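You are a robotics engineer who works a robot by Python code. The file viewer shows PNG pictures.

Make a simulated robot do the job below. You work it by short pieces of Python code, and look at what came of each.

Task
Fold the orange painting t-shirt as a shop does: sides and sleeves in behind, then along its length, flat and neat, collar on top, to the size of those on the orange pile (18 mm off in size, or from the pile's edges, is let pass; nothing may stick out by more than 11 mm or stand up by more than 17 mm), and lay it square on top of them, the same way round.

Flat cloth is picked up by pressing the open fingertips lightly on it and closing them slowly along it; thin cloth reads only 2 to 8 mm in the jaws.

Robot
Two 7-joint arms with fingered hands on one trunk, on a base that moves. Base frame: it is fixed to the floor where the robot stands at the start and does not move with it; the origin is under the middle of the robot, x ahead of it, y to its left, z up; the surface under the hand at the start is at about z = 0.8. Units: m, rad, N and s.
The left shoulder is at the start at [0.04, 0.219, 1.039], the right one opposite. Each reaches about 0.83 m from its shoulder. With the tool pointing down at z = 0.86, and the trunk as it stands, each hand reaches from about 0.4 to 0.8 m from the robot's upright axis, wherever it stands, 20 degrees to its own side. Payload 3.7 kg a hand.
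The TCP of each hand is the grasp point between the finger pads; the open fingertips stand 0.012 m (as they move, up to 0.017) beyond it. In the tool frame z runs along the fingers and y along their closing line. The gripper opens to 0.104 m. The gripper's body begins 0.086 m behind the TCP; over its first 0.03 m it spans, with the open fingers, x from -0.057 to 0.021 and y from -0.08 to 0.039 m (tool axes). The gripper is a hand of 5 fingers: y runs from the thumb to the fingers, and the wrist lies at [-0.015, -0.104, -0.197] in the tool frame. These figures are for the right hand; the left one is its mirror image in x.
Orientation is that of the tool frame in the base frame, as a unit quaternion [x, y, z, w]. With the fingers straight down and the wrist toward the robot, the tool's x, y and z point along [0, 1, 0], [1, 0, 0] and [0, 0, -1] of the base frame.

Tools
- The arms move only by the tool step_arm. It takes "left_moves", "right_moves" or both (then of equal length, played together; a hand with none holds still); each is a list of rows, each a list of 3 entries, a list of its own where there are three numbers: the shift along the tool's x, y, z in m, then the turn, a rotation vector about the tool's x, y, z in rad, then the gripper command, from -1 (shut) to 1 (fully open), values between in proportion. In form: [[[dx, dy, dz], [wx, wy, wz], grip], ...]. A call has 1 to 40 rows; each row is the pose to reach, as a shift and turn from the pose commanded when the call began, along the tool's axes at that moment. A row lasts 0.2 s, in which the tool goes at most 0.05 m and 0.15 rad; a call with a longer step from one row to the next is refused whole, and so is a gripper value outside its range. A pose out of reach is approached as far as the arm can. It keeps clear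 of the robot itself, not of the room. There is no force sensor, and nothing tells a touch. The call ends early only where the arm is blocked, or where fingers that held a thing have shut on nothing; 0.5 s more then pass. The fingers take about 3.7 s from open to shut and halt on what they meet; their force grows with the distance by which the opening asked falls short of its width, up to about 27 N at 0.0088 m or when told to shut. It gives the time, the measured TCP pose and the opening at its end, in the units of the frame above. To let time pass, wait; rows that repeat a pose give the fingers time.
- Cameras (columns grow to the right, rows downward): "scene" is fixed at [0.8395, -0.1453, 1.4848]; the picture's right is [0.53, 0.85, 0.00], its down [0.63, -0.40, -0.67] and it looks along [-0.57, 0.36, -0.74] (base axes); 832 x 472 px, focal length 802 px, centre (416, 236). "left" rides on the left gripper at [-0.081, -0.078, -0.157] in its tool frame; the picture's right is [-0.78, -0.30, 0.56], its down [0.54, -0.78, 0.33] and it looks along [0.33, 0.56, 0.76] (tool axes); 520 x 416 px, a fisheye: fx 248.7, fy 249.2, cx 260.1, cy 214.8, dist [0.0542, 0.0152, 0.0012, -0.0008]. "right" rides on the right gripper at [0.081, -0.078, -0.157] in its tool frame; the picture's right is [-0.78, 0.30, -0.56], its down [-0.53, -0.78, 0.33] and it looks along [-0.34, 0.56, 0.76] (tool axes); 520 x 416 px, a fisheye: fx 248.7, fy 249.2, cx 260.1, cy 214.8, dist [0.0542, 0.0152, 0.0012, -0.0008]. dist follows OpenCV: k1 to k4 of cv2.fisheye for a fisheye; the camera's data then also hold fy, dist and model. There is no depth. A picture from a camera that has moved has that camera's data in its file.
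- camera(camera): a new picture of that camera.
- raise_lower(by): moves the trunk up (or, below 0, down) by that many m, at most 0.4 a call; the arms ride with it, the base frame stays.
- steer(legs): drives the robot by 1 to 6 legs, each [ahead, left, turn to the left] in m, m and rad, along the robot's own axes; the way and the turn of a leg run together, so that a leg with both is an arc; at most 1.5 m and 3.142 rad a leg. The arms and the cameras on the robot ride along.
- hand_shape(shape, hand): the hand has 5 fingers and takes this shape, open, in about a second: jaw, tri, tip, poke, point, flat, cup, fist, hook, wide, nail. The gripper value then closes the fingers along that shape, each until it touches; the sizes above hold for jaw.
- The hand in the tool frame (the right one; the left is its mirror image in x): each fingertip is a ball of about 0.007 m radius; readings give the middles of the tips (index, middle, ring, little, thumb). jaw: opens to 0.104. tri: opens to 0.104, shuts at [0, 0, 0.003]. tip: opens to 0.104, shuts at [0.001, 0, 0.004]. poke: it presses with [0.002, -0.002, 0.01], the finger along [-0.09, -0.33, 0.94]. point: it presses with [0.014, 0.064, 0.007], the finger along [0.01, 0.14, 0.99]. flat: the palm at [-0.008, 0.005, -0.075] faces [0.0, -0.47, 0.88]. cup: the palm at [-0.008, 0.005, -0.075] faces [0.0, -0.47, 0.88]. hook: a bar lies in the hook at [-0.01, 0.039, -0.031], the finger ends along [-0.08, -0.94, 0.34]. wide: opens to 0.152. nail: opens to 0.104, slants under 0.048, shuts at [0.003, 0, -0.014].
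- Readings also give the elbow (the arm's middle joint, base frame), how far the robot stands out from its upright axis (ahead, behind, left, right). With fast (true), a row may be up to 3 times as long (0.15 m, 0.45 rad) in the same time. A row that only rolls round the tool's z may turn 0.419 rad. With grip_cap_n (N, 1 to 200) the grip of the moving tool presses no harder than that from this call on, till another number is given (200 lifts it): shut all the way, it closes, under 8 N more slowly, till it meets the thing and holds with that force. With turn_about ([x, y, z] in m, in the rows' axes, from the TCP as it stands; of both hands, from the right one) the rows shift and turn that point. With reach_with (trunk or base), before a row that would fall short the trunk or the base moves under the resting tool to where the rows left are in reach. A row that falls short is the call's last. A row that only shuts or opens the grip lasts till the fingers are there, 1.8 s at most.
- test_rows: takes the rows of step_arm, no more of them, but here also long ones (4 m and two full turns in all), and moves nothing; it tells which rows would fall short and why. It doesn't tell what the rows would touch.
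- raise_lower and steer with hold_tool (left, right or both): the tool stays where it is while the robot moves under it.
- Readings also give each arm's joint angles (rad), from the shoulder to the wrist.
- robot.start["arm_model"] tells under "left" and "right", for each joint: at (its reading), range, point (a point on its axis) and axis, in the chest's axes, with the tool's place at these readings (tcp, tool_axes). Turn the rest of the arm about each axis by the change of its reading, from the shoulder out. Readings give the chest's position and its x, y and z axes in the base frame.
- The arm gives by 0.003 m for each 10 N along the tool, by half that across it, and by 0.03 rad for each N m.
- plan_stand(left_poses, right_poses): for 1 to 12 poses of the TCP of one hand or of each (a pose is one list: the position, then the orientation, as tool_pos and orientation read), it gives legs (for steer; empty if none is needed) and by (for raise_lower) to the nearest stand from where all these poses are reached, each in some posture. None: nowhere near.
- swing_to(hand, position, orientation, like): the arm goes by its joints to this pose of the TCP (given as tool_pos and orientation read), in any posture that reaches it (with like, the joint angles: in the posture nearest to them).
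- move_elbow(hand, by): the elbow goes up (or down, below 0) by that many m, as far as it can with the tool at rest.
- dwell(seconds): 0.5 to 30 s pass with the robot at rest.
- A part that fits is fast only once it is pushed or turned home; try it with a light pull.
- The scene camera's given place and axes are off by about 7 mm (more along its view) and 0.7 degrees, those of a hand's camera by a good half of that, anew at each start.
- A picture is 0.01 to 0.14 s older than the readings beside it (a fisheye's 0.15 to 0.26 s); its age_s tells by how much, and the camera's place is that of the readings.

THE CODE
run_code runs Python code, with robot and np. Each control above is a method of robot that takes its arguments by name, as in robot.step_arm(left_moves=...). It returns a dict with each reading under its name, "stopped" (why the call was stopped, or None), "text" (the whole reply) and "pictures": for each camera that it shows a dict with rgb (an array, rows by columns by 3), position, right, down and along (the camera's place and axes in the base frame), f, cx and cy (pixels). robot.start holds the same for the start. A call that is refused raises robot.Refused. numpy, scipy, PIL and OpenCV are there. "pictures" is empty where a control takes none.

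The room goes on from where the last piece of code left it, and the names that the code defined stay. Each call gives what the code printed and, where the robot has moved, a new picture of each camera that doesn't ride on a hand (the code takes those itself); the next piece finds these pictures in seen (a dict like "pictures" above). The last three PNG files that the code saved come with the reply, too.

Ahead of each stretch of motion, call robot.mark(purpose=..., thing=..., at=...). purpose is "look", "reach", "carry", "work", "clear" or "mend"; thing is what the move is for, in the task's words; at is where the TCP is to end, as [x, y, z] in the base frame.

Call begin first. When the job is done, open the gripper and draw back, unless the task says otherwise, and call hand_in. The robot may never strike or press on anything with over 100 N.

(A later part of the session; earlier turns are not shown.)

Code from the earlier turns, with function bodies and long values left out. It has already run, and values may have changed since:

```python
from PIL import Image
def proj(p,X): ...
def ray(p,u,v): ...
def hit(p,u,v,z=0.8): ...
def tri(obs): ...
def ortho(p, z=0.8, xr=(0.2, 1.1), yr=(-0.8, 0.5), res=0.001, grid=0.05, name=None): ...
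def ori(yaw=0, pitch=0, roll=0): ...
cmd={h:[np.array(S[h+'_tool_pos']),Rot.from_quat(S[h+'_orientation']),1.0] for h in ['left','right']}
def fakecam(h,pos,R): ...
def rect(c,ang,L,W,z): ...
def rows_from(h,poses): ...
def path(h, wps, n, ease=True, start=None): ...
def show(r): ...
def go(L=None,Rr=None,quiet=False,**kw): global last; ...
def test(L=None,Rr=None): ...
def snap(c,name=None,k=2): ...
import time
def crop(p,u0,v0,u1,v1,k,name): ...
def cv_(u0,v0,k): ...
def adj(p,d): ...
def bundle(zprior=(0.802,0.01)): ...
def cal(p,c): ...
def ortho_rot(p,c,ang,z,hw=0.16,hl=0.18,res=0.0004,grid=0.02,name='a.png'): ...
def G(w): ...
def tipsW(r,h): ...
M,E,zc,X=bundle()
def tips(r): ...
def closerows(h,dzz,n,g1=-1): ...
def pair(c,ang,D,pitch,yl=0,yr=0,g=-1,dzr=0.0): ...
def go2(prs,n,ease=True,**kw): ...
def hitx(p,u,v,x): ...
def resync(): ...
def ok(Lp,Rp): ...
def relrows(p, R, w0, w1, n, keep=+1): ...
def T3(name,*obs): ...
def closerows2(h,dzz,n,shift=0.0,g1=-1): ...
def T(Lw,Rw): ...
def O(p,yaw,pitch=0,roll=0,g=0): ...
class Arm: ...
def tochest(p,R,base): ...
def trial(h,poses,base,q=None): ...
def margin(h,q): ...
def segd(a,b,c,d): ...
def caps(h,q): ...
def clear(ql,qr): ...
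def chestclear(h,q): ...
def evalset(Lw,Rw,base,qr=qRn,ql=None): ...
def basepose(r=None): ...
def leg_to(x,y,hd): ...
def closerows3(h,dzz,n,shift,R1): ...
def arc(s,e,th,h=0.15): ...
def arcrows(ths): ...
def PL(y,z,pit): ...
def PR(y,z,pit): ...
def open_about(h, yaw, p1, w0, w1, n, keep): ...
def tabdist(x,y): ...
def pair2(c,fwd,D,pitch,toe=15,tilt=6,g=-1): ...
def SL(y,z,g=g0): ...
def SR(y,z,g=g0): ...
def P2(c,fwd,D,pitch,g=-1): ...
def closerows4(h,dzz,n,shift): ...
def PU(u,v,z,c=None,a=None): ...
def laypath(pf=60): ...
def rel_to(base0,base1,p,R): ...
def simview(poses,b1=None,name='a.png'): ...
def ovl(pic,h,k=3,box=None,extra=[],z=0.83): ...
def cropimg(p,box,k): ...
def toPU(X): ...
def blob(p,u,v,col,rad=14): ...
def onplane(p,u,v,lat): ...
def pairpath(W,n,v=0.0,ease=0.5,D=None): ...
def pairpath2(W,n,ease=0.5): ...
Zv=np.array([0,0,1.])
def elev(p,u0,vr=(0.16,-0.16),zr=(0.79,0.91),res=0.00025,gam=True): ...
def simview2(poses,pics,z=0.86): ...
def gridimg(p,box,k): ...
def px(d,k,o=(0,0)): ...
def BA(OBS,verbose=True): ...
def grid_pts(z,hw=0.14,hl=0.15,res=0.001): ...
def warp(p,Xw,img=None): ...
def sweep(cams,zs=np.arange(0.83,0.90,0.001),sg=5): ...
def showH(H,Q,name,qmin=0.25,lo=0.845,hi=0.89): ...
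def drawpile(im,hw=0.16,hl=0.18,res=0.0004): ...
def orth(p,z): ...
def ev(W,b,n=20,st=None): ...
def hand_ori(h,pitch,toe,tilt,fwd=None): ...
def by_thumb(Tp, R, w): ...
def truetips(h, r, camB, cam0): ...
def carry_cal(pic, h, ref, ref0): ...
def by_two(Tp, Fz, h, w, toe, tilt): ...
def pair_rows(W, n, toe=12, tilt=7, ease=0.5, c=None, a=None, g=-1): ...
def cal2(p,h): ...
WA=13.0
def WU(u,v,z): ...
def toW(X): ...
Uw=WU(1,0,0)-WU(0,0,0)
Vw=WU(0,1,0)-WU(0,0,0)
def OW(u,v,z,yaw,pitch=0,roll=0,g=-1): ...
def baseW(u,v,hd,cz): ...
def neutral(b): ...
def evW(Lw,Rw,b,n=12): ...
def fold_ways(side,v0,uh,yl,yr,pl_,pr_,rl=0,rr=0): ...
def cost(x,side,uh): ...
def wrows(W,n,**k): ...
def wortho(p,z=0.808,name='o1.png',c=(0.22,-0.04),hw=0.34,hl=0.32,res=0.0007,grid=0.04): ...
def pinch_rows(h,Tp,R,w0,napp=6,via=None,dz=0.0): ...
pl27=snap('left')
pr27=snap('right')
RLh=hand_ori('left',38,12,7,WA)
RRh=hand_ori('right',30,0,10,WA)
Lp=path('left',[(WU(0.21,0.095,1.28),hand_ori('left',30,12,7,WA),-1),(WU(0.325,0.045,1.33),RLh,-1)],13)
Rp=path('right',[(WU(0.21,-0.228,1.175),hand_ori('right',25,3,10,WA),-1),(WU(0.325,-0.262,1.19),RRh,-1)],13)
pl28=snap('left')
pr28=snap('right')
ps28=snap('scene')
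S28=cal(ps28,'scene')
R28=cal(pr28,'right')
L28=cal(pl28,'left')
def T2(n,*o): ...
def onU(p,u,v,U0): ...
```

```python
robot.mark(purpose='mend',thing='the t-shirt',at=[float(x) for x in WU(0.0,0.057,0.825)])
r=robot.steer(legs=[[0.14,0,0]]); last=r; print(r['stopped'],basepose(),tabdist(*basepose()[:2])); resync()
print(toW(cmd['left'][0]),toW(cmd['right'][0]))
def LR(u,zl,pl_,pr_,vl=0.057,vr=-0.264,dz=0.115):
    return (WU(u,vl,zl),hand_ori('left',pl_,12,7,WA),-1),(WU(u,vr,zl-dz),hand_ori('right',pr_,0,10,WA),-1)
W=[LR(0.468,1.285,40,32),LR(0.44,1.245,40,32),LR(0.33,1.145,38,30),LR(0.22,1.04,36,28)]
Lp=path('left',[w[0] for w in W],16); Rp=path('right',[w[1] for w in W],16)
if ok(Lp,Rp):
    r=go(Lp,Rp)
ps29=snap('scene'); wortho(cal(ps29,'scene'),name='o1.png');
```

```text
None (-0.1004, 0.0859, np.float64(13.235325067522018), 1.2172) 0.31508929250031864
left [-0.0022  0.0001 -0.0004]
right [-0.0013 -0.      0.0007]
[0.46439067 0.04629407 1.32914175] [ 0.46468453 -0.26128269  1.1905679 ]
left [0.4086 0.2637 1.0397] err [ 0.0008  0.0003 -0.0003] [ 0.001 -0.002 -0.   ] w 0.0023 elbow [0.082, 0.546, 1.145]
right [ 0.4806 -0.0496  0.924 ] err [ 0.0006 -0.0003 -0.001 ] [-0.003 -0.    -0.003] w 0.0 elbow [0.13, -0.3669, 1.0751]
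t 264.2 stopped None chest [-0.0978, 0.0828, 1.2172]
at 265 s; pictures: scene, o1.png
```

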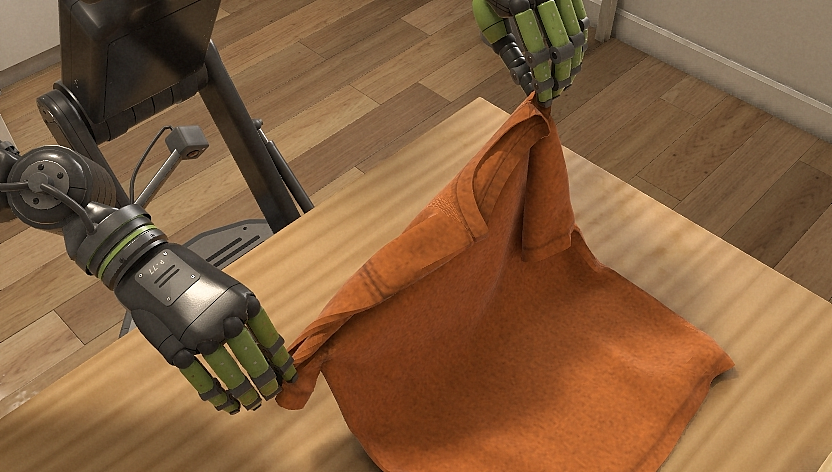

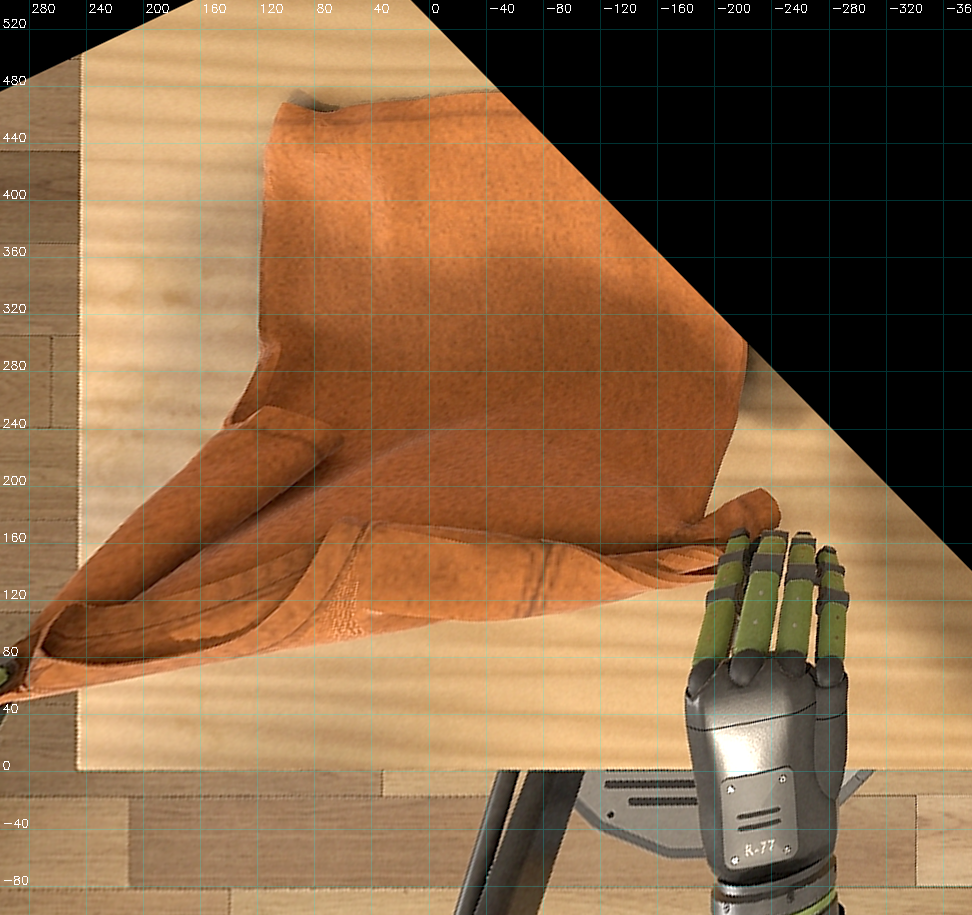

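```python
r=robot.steer(legs=[[-0.13,0,0]],hold_tool='both'); last=r; print(r['stopped'],basepose(),tabdist(*basepose()[:2])); resync()
print(toW(cmd['left'][0]),toW(cmd['right'][0]))
Lw=[(WU(0.118,0.057,0.945),hand_ori('left',38,12,7,WA),-1),(WU(0.05,0.057,0.885),hand_ori('left',42,12,7,WA),-1),(WU(0.0,0.057,0.828),hand_ori('left',46,12,7,WA),-1)]
Rw=[(WU(0.14,-0.266,0.85),hand_ori('right',30,0,10,WA),-1),(WU(0.118,-0.268,0.828),hand_ori('right',32,0,10,WA),-1)]
Lp=path('left',Lw,14); Rp=path('right',Rw,9); Rp+=[Rp[-1]]*5
print([round(np.linalg.norm(a[0]-b[0]),3) for a,b in zip(Lp,Rp)])
if ok(Lp,Rp):
    r=go(Lp,Rp)
ps30=snap('scene'); wortho(cal(ps30,'scene'),name='o1.png');
```

```text
None (-0.2278, 0.0521, np.float64(13.2926208470351), 1.2179) 0.4468273843907803
left [ 0.     -0.0002 -0.0003]
right [ 0.0002 -0.0003  0.0001]
[0.22034605 0.05642798 1.03967724] [ 0.21997274 -0.26429749  0.92456401]
[np.float64(0.34), np.float64(0.339), np.float64(0.339), np.float64(0.338), np.float64(0.338), np.float64(0.337), np.float64(0.337), np.float64(0.337), np.float64(0.337), np.float64(0.337), np.float64(0.338), np.float64(0.34), np.float64(0.343), np.float64(0.346)]
left [0.1944 0.2143 0.8279] err [ 0.001   0.0004 -0.0001] [-0.003  0.001 -0.002] w 0.0023 elbow [-0.119, 0.478, 1.0051]
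right [ 0.3813 -0.0754  0.8278] err [-0.0002  0.0008 -0.0002] [0.004 0.001 0.001] w 0.0 elbow [-0.0201, -0.3441, 0.9961]
t 272.6 stopped None chest [-0.2251, 0.0528, 1.2179]
at 273 s; pictures: scene, o1.png
```

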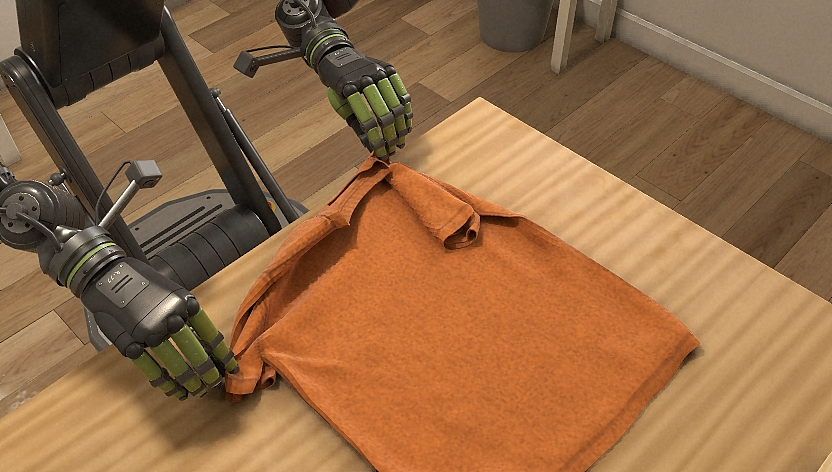

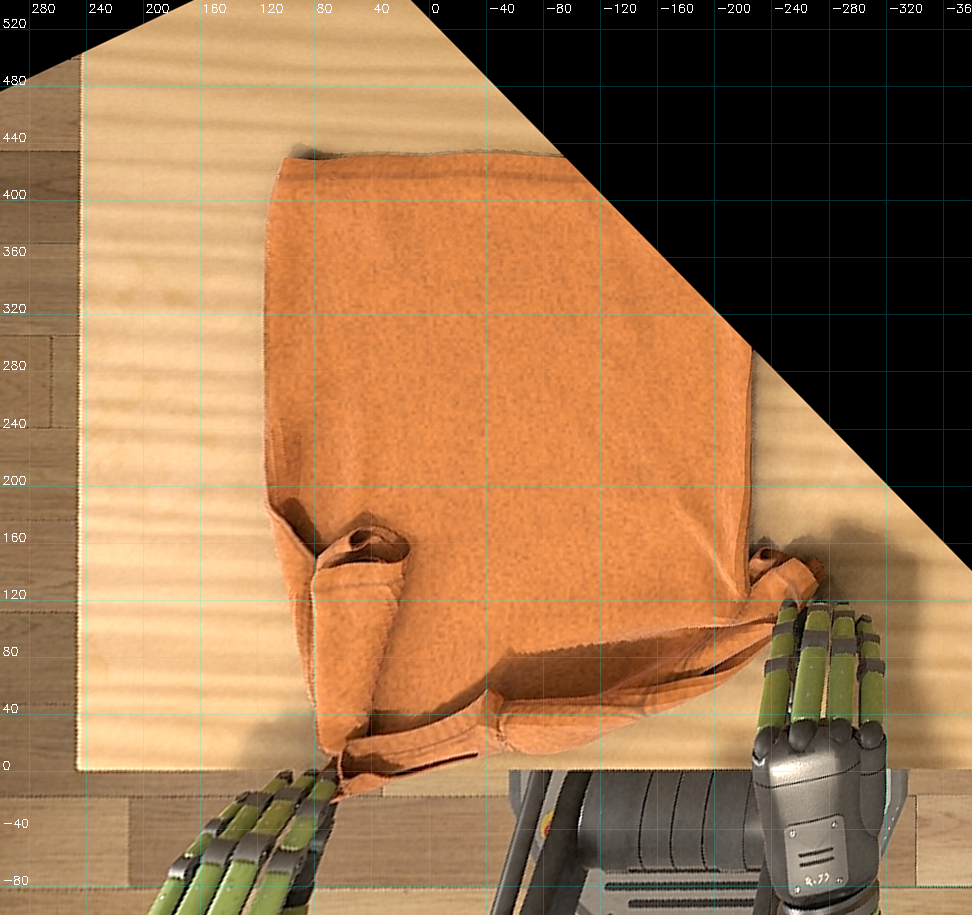

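```python
robot.mark(purpose='mend',thing='the t-shirt\'s sleeves',at=[float(x) for x in WU(0.10,0.09,0.93)])
p,R,_=cmd['left']; Lp=relrows(p,R,0.002,0.028,5,keep=0); p1=Lp[-1][0]
Lp+=path('left',[(p1-Uw*0.04+Vw*0.015,R,G(0.034)),(p1-Uw*0.035+Vw*0.03+Zv*0.06,ori(WA-15,28,0),G(0.05)),OW(0.09,0.10,0.94,-20,10,0,G(0.06))],13,start=Lp[-1])
p,R,_=cmd['right']; Rp=relrows(p+Zv*0.002,R,0.0,0.028,5,keep=0); p1=Rp[-1][0]
Rp+=path('right',[(p1-Uw*0.012-Vw*0.035+Zv*0.008,R,G(0.04)),(p1-Uw*0.02-Vw*0.045+Zv*0.06,ori(WA+5,22,0),G(0.05)),OW(0.09,-0.29,0.94,10,10,0,G(0.06))],13,start=Rp[-1])
if ok(Lp,Rp):
    r=go(Lp,Rp)
pl31=snap('left'); pr31=snap('right'); ps31=snap('scene')
Image.fromarray(np.concatenate([gridimg(pl31,(190,120,520,416),3),gridimg(pr31,(0,120,330,416),3)],1)).save('y1.png')
wortho(cal(ps31,'scene'),name='o1.png');
```

```text
left [0.2717 0.2769 0.9393] err [ 0.0003  0.0008 -0.0007] [ 0.    -0.002 -0.002] w 0.0597 elbow [-0.057, 0.5281, 1.152]
right [ 0.3589 -0.1036  0.9402] err [-0.0003  0.0003  0.0002] [-0.002  0.002  0.   ] w 0.0607 elbow [0.042, -0.3928, 1.1191]
t 279.1 stopped None chest [-0.2242, 0.0531, 1.2182]
at 279 s; pictures: scene, y1.png, o1.png
```

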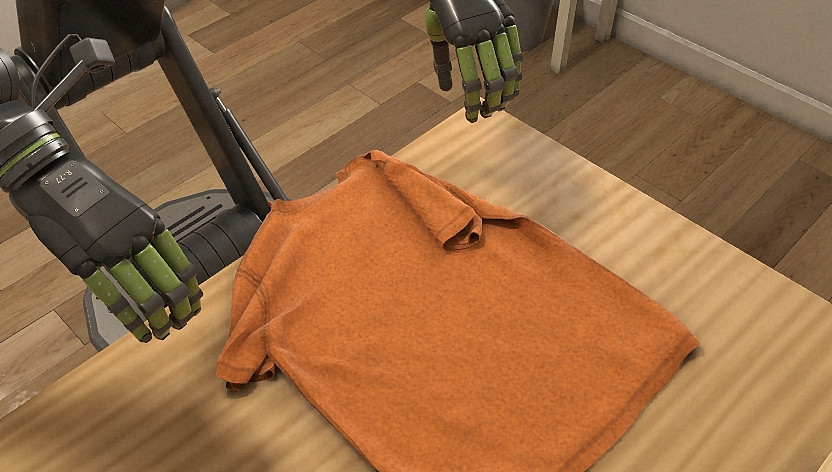

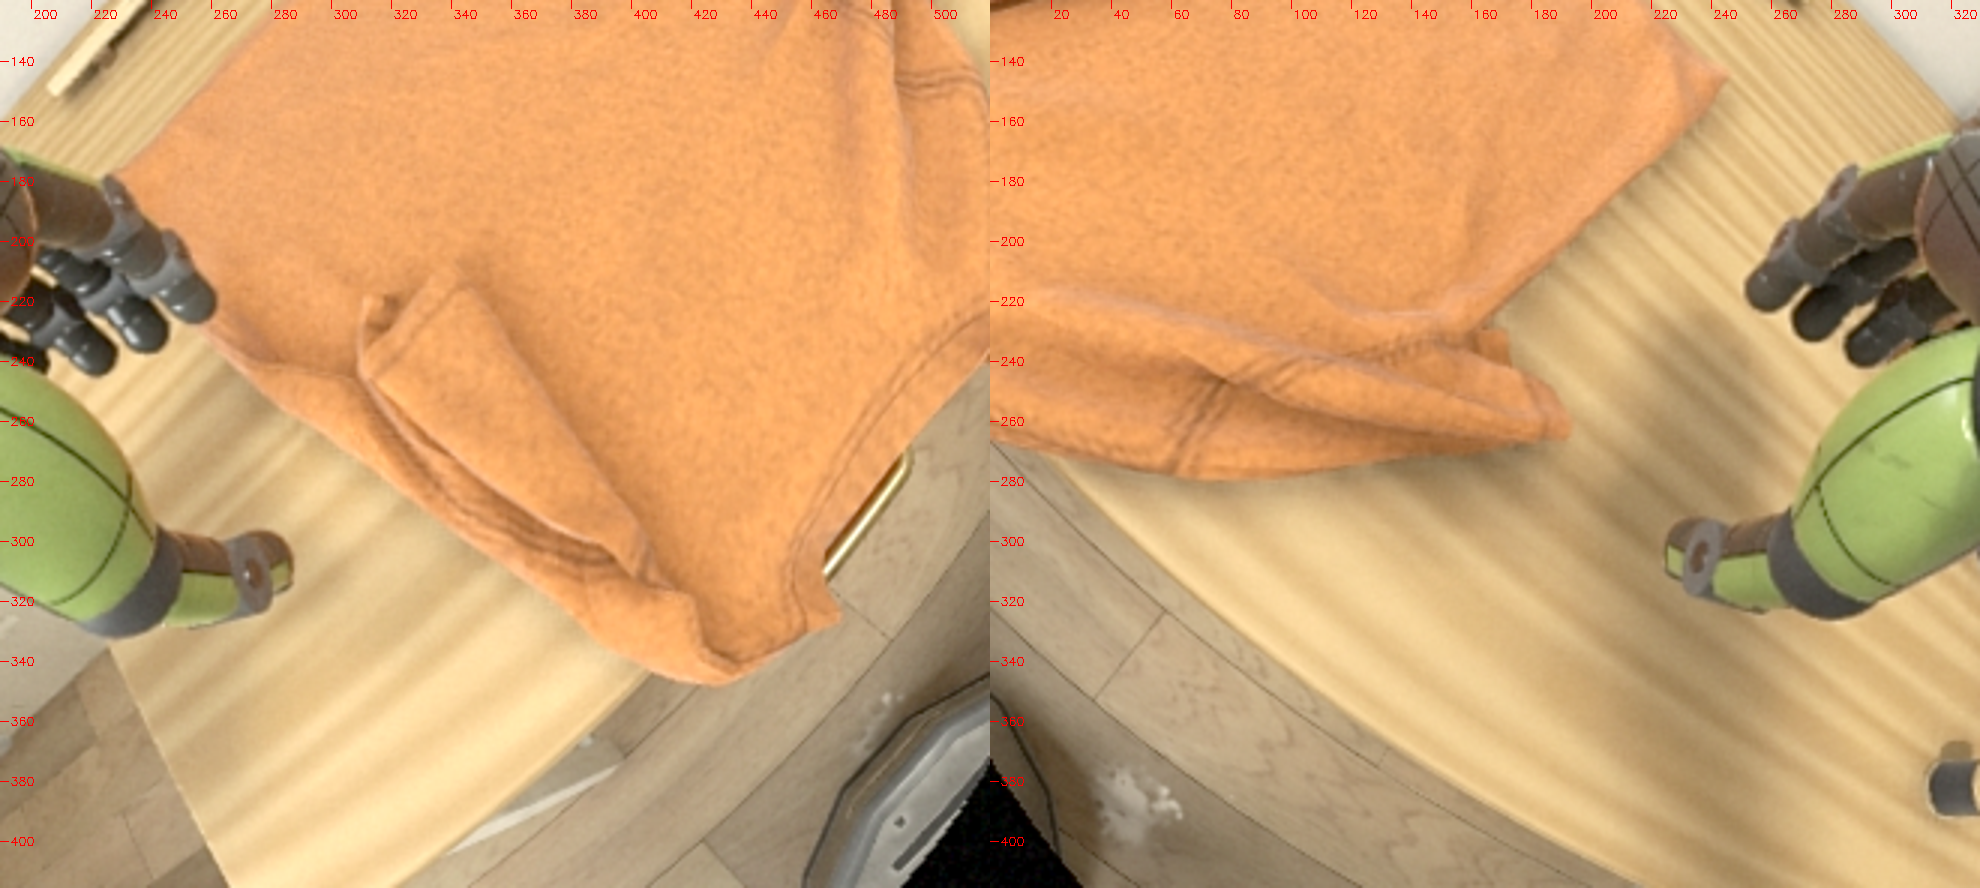

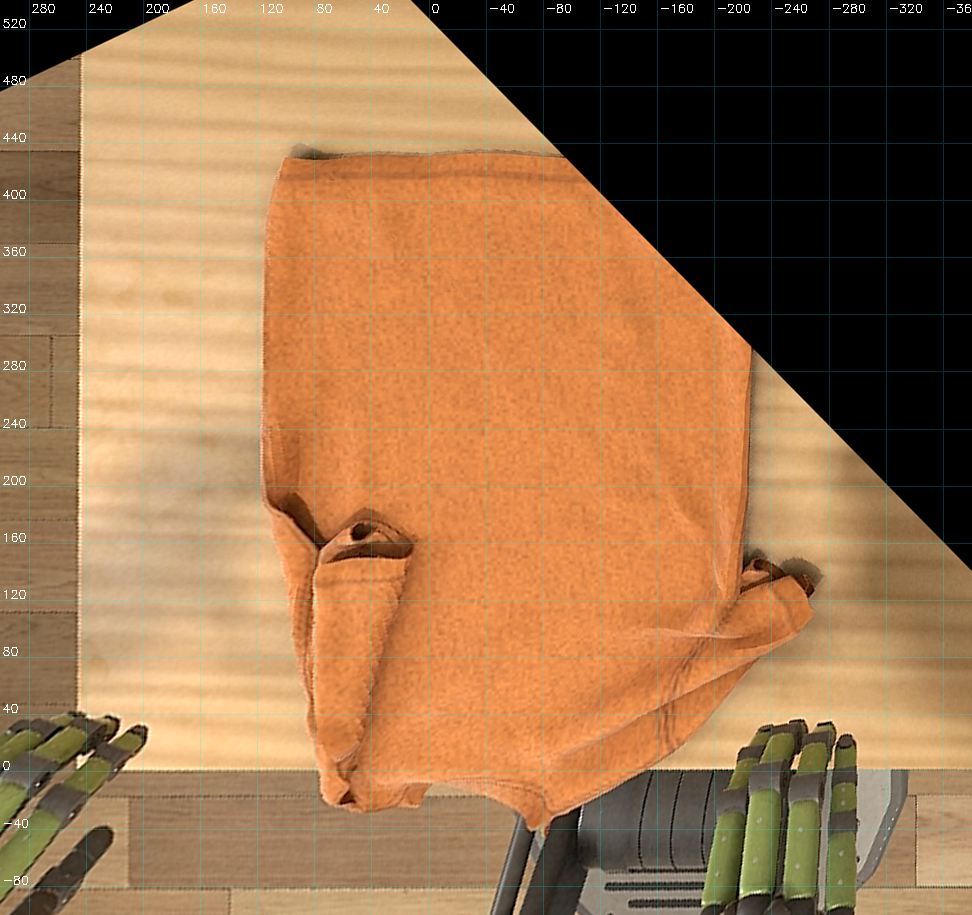

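```python
import inspect
cs=snap('scene','s_a.png',2); cl=snap('left'); cr=snap('right')
im=np.hstack([cl['rgb'],cr['rgb']]); Image.fromarray(im).resize((2080,832),Image.LANCZOS).save('h_a.png')
wortho(cs,name='o_a.png');
print(basepose(), last['text'])
```

```text
(-0.2276, 0.0521, np.float64(13.2926208470351), 1.2182) t: 279.1
left_tool_pos: [0.2717, 0.2769, 0.9393]
left_orientation: [0.746, 0.661, 0.057, 0.066]
left_width: 0.0597
left_shape: jaw
left_fingertips: [[-0.0068, 0.037, 0.0042], [0.0109, 0.0362, 0.0044], [0.0282, 0.0376, 0.0001], [0.0432, 0.0388, -0.0119], [0.0007, -0.038, 0.0042]]
left_joint angles: [1.29, 0.761, -1.557, 1.897, 0.621, -0.951, 1.063]
left_elbow: [-0.057, 0.5281, 1.152]
right_tool_pos: [0.3589, -0.1036, 0.9402]
right_orientation: [0.55, 0.831, 0.074, 0.048]
right_width: 0.0607
right_shape: jaw
right_fingertips: [[0.0064, 0.0358, 0.0035], [-0.0117, 0.0366, 0.0034], [-0.0283, 0.0368, -0.0004], [-0.0428, 0.0385, -0.0118], [0.0002, -0.0379, 0.0033]]
right_joint angles: [0.805, 1.11, -0.953, 1.902, 0.759, -0.892, 0.689]
right_elbow: [0.042, -0.3928, 1.1191]
left joints allow a turn about the tool's z of: [0.524, -2.269]
right joints allow a turn about the tool's z of: [2.443, -3.316]
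trunk travel left (down, up): [-0.455, 0.016]
robot x, y, heading: [-0.2276, 0.0521, 0.232]
stands out: [0.6, 0.3, 0.48, 0.57]
chest position: [-0.2242, 0.0531, 1.2182]
chest axes: [[0.9734, 0.2292, -0.0024], [-0.2292, 0.9734, 0.0007], [0.0025, -0.0001, 1.0]]
at 279 s; pictures: s_a.png, o_a.png
```

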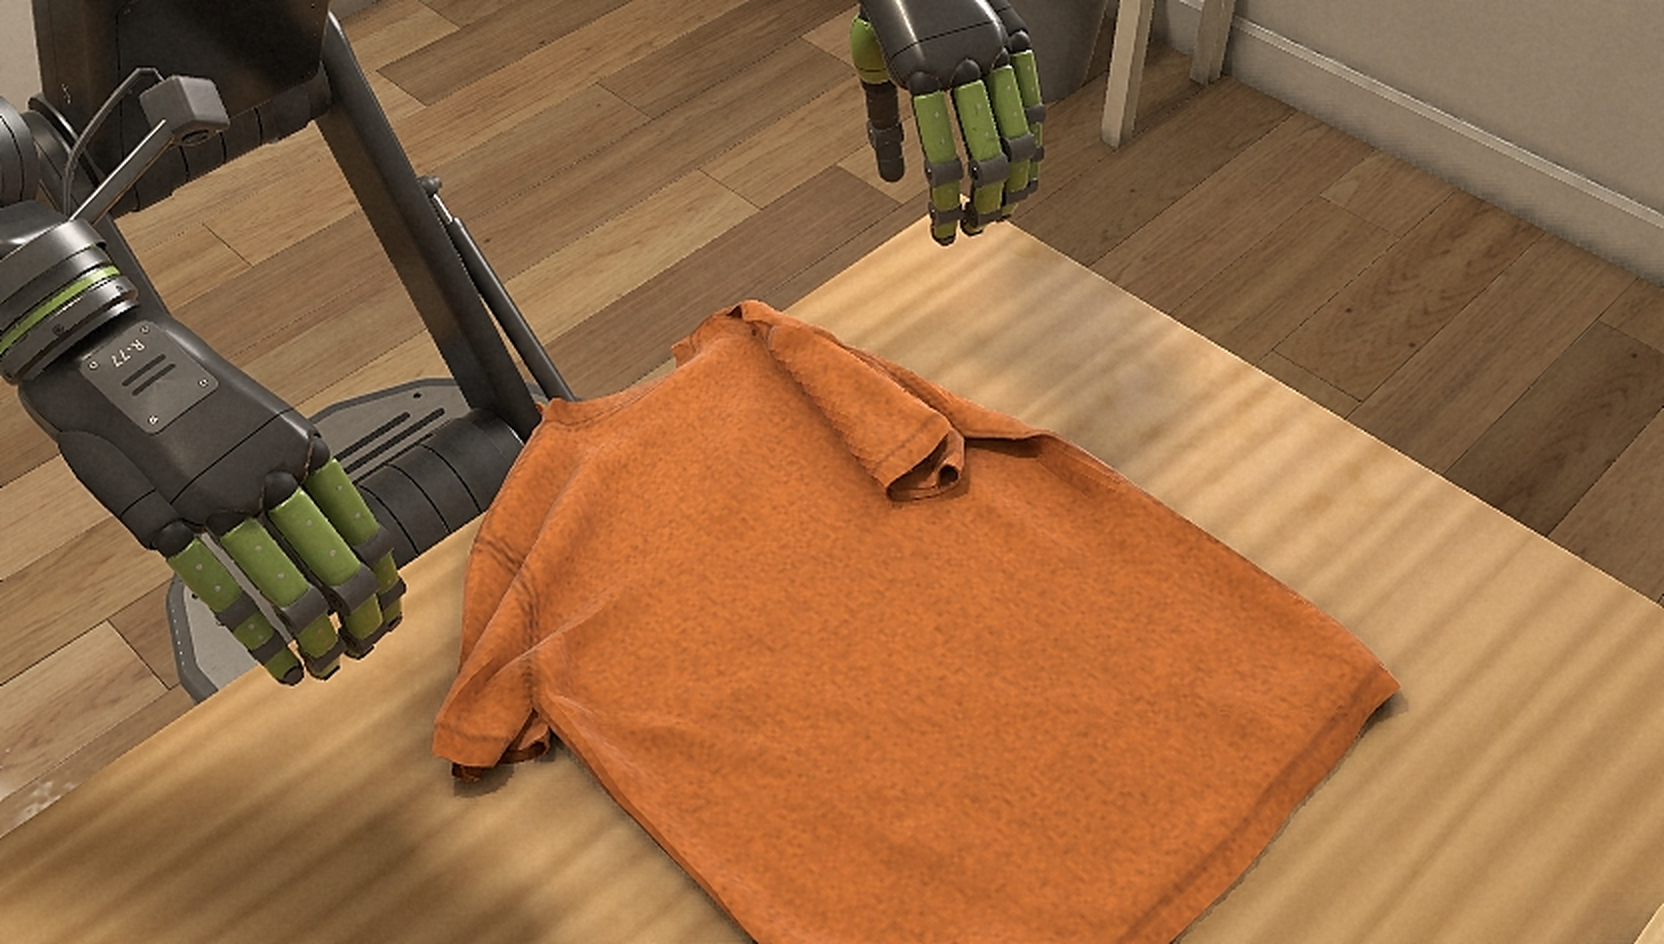

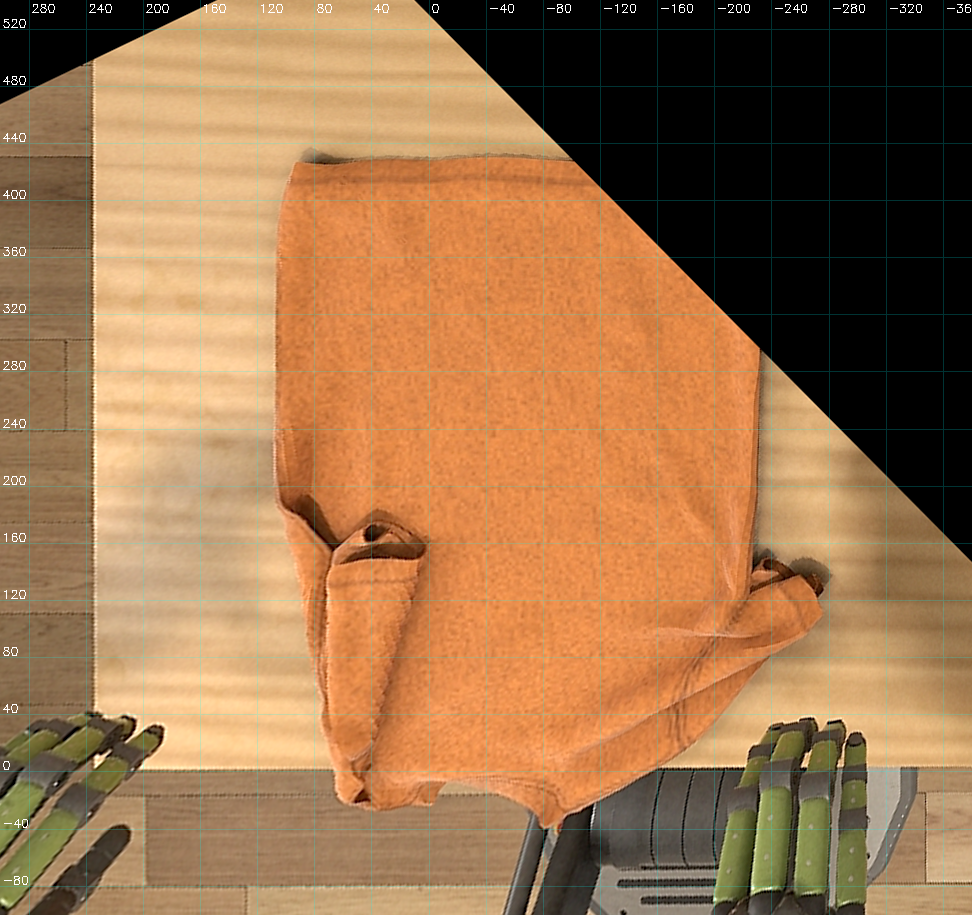

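View h_a.png

```text
The path h_a.png is not an absolute path, it should start with `/`. Maybe you meant /h_a.png?
```

```python
import os; print(os.getcwd())
Image.fromarray(cl['rgb']).resize((1300,1040),Image.LANCZOS).save('hl_b.png')
Image.fromarray(cr['rgb']).resize((1300,1040),Image.LANCZOS).save('hr_b.png')
```

```text
/workdir/runs/start0
at 279 s; pictures: hl_b.png, hr_b.png
```

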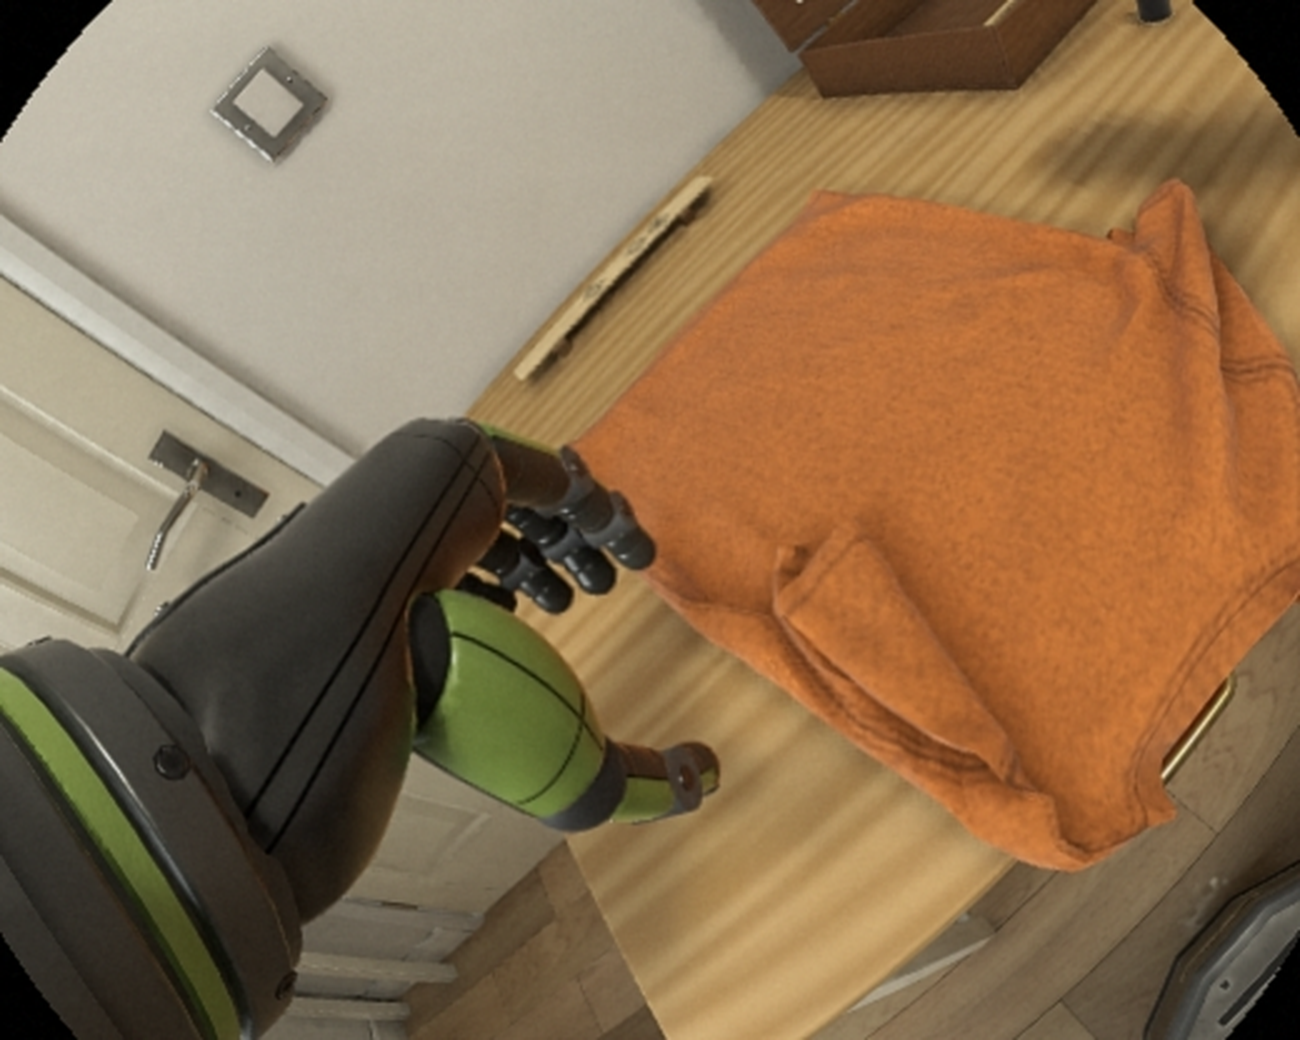

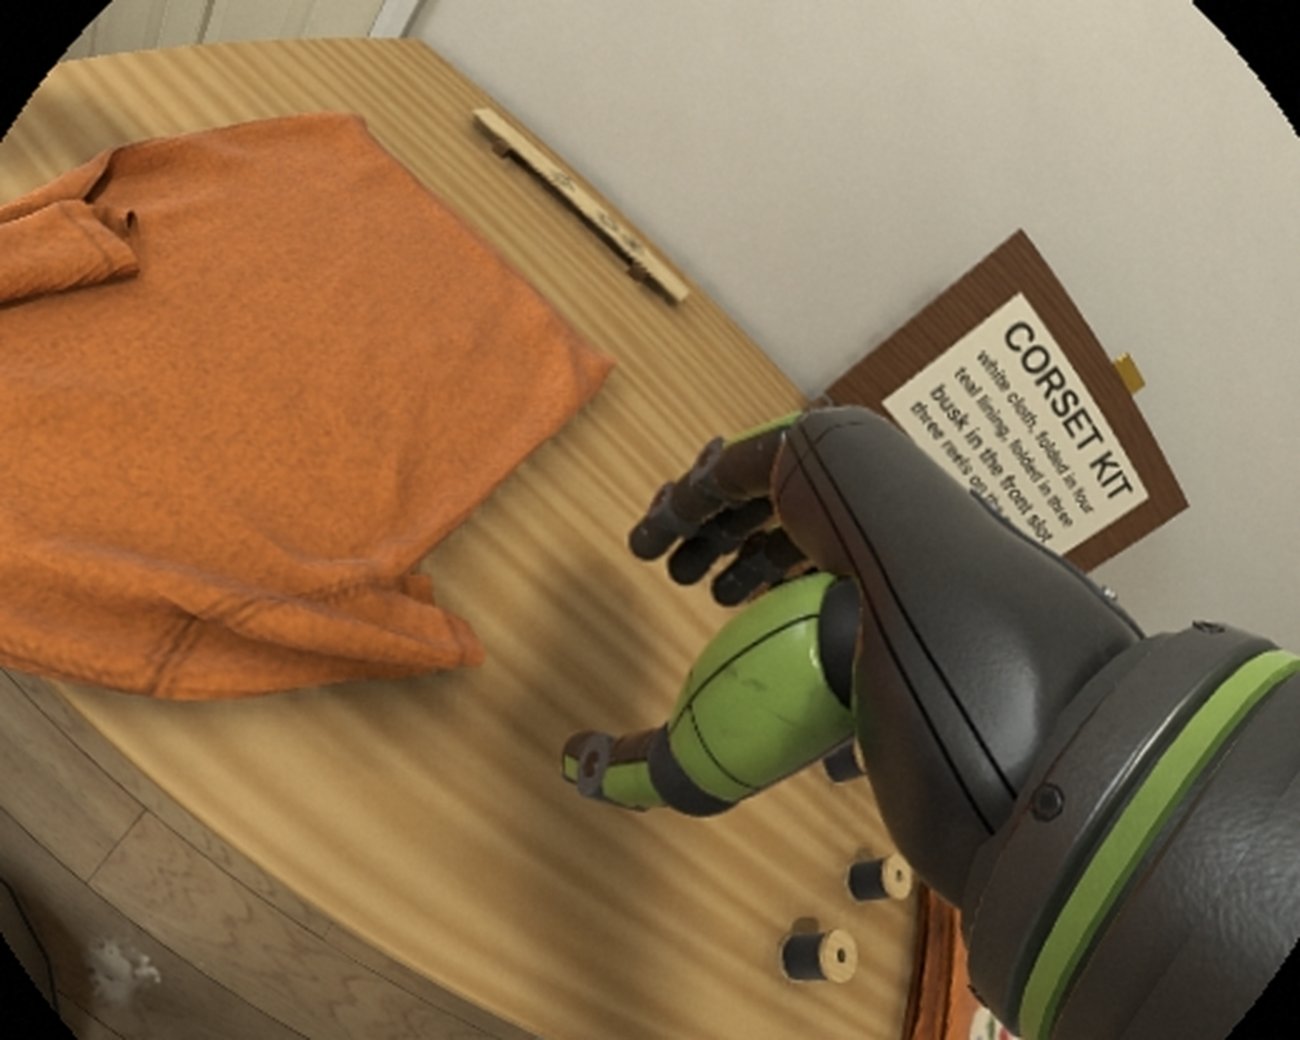

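```python
def crop(p,box,k): 
    im=Image.fromarray(p['rgb']).crop(box); a=np.array(im.resize((im.width*k,im.height*k),Image.BICUBIC)).astype(float)
    return np.clip((a/255)**0.75*255,0,255).astype(np.uint8)
Image.fromarray(crop(cs,(320,135,560,270),6)).save('c1.png')
Image.fromarray(crop(cs,(190,185,350,410),5)).save('c2.png')
a=crop(cr,(0,45,80,135),8); b=crop(cl,(295,195,480,360),5); c_=crop(cr,(40,205,210,290),6)
H_=max(a.shape[0],b.shape[0]); W_=a.shape[1]+b.shape[1]
o=np.zeros((H_+c_.shape[0],W_,3),np.uint8); o[:a.shape[0],:a.shape[1]]=a; o[:b.shape[0],a.shape[1]:]=b; o[H_:,:c_.shape[1]]=c_
d_=crop(cl,(425,60,520,150),5); o[H_:H_+d_.shape[0],c_.shape[1]:c_.shape[1]+d_.shape[1]]=d_
Image.fromarray(o).save('c3.png')
```

```text
at 279 s; pictures: c1.png, c2.png, c3.png
```

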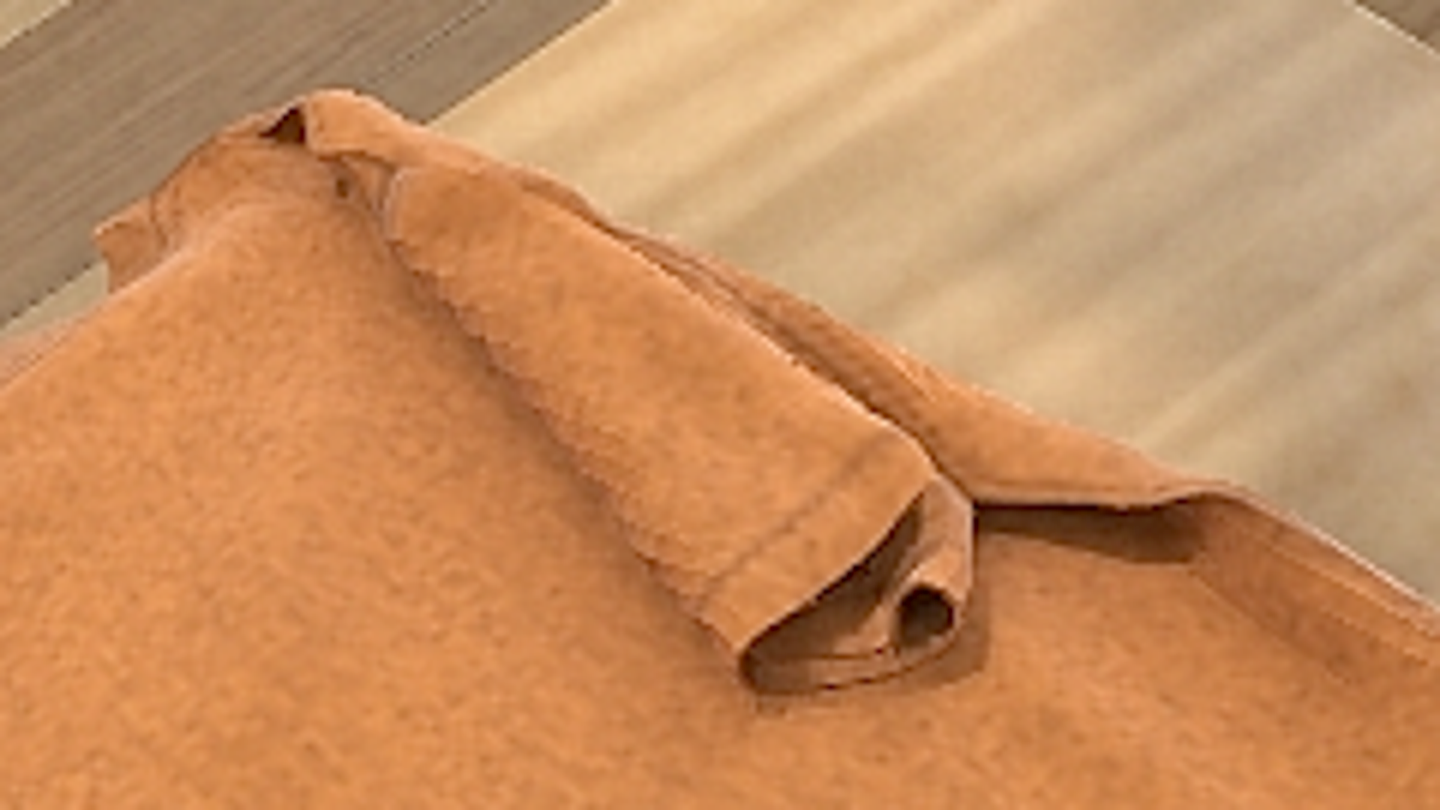

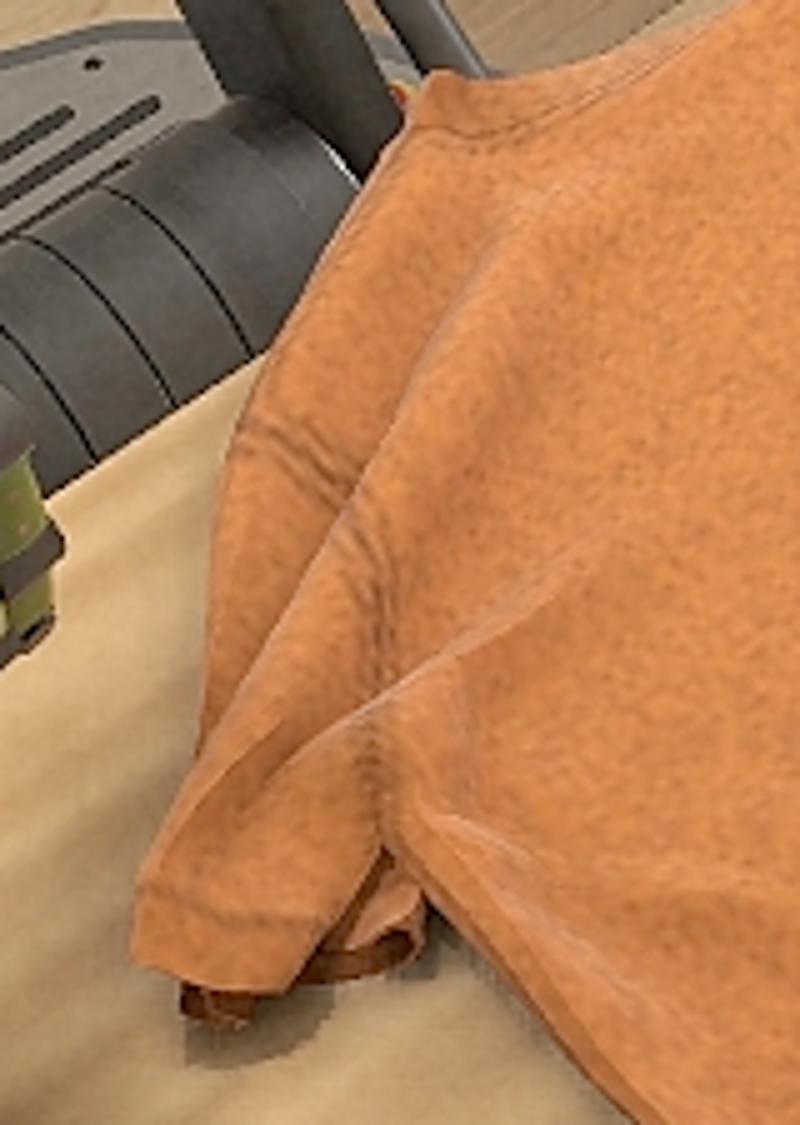

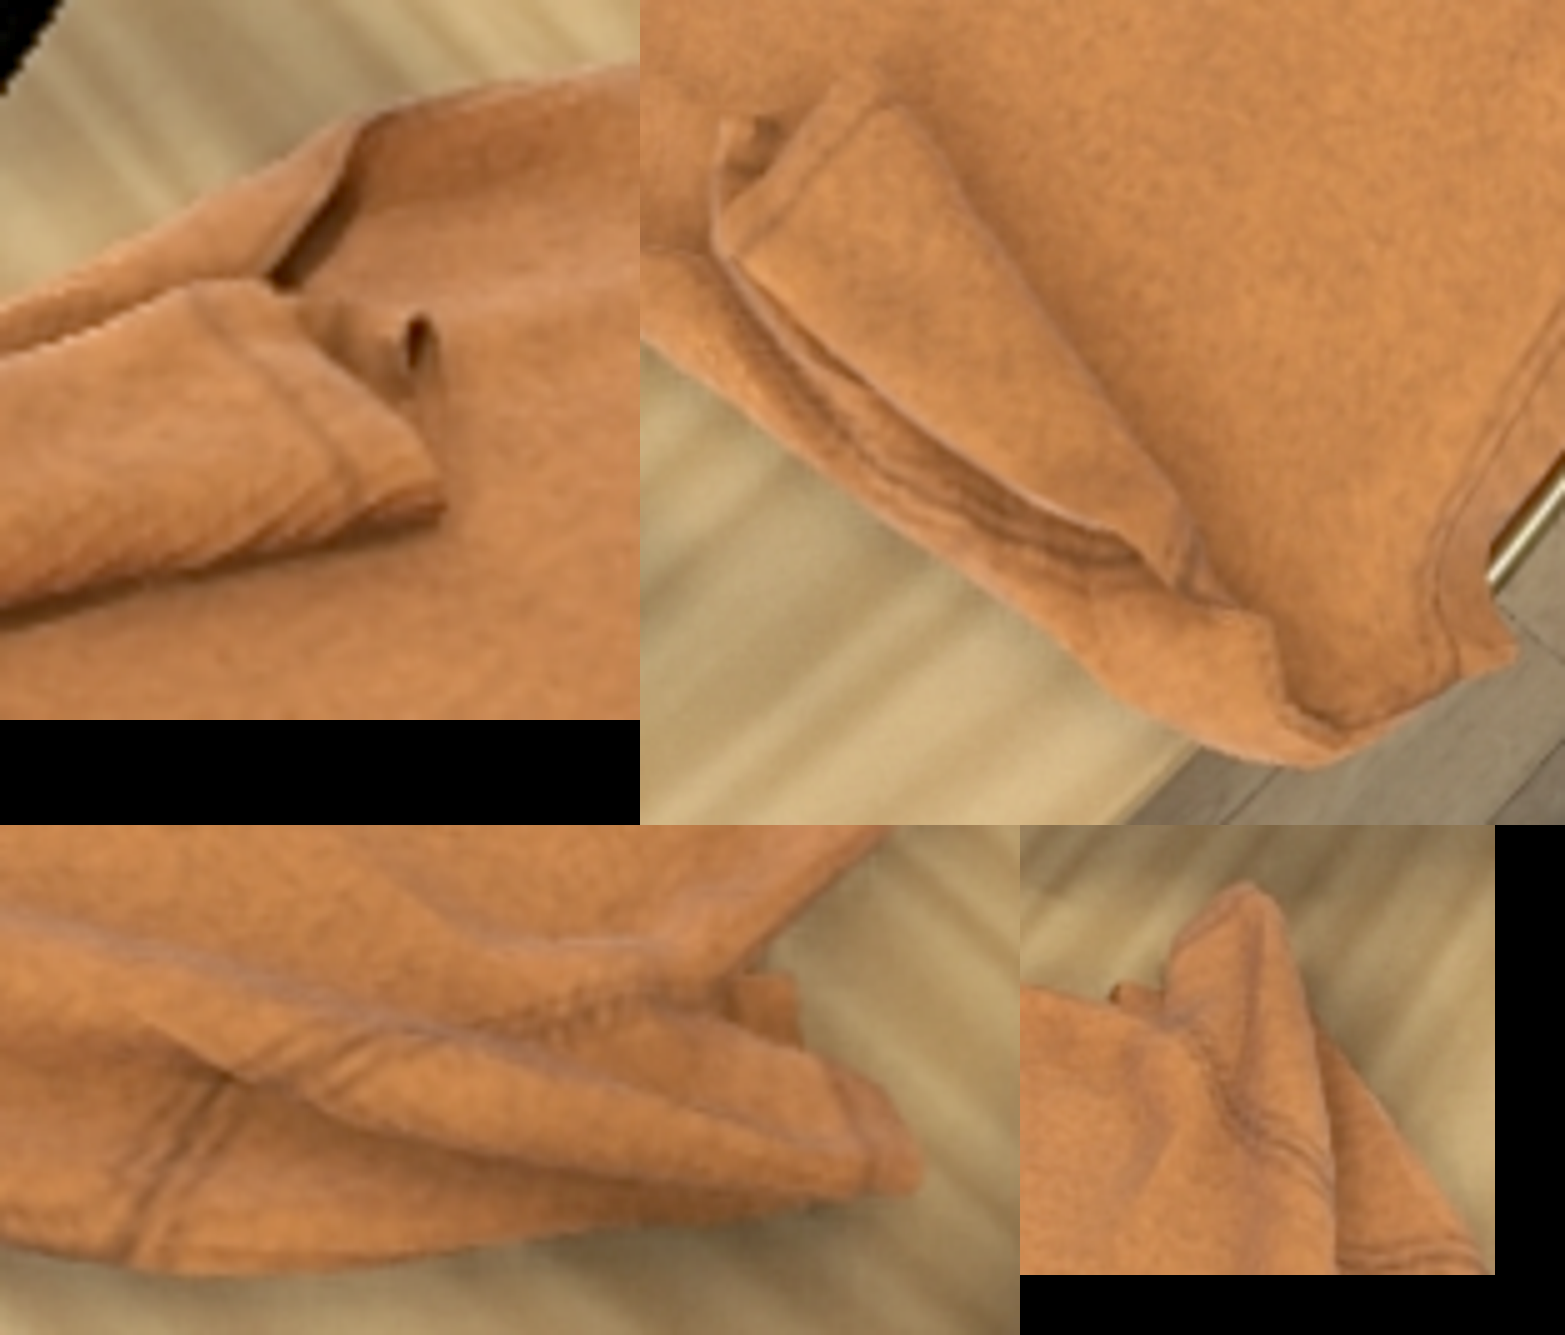

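```python
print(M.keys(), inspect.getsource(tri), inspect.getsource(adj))
CS=cal(cs,'scene') if 'scene' in M else cs; CL=cal(cl,'left'); CR=cal(cr,'right')
T2('L tip',(CS,475.8,213.3),(CL,312.5,243.5),(CR,33,80.3))
T2('L inner',(CS,443.7,245),(CL,336.5,209),(CR,55,108))
T2('L loop',(CS,474,233),(CL,312,218.5),(CR,52,84.5))
T2('L fold end',(CS,518,216),(CR,45,60))
T2('hem L',(CS,699.5,344),(CR,145,46.5))
T2('hem R',(CL,327,76.5),(CR,246,146))
T2('R ridge end',(CS,216.5,375),(CL,470.5,72),(CR,193,265))
T2('R cuff low',(CS,274.5,372),(CL,444,92.5),(CR,172.5,230))
T2('R armpit',(CS,267,355),(CL,456,101),(CR,160,231))
T2('R shoulder pt',(CS,237,271),(CR,61.5,277.5))
T2('L collar tip',(CS,336,174),(CL,470,326))
T2('L shoulder pt',(CS,384,166),(CL,404,309))
for n,(x,y) in dict(Rtip=(227,387),Rtip2=(234,390),Redge=(230,335),Rcollar=(277,199)).items():
    print(n,[toW(hit(CS,x,y,z)).round(3) for z in (0.805,0.815)])
```

```text
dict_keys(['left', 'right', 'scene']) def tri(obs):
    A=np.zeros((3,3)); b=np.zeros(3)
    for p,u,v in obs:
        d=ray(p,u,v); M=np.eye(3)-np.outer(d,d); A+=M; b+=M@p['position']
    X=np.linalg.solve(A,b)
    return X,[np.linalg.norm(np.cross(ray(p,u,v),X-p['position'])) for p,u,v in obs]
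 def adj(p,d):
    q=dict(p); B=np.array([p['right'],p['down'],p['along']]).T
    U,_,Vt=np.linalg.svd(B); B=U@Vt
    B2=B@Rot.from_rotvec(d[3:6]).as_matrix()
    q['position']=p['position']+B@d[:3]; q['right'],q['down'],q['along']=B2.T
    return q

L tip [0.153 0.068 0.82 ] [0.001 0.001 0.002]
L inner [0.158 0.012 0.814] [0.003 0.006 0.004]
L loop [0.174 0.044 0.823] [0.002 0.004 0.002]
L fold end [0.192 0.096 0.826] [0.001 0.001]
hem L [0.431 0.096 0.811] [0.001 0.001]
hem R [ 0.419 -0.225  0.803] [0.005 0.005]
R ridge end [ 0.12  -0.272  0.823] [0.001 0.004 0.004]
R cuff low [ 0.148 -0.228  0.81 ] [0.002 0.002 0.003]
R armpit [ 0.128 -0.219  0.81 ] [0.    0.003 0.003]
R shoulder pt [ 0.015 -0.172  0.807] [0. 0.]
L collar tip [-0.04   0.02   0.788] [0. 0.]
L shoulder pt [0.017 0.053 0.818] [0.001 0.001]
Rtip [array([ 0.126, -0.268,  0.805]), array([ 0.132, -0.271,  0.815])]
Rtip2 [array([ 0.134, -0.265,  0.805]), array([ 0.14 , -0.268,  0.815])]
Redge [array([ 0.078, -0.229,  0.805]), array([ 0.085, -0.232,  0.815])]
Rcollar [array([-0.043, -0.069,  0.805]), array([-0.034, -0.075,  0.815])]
at 279 s; pictures: none, as the robot has not moved
```

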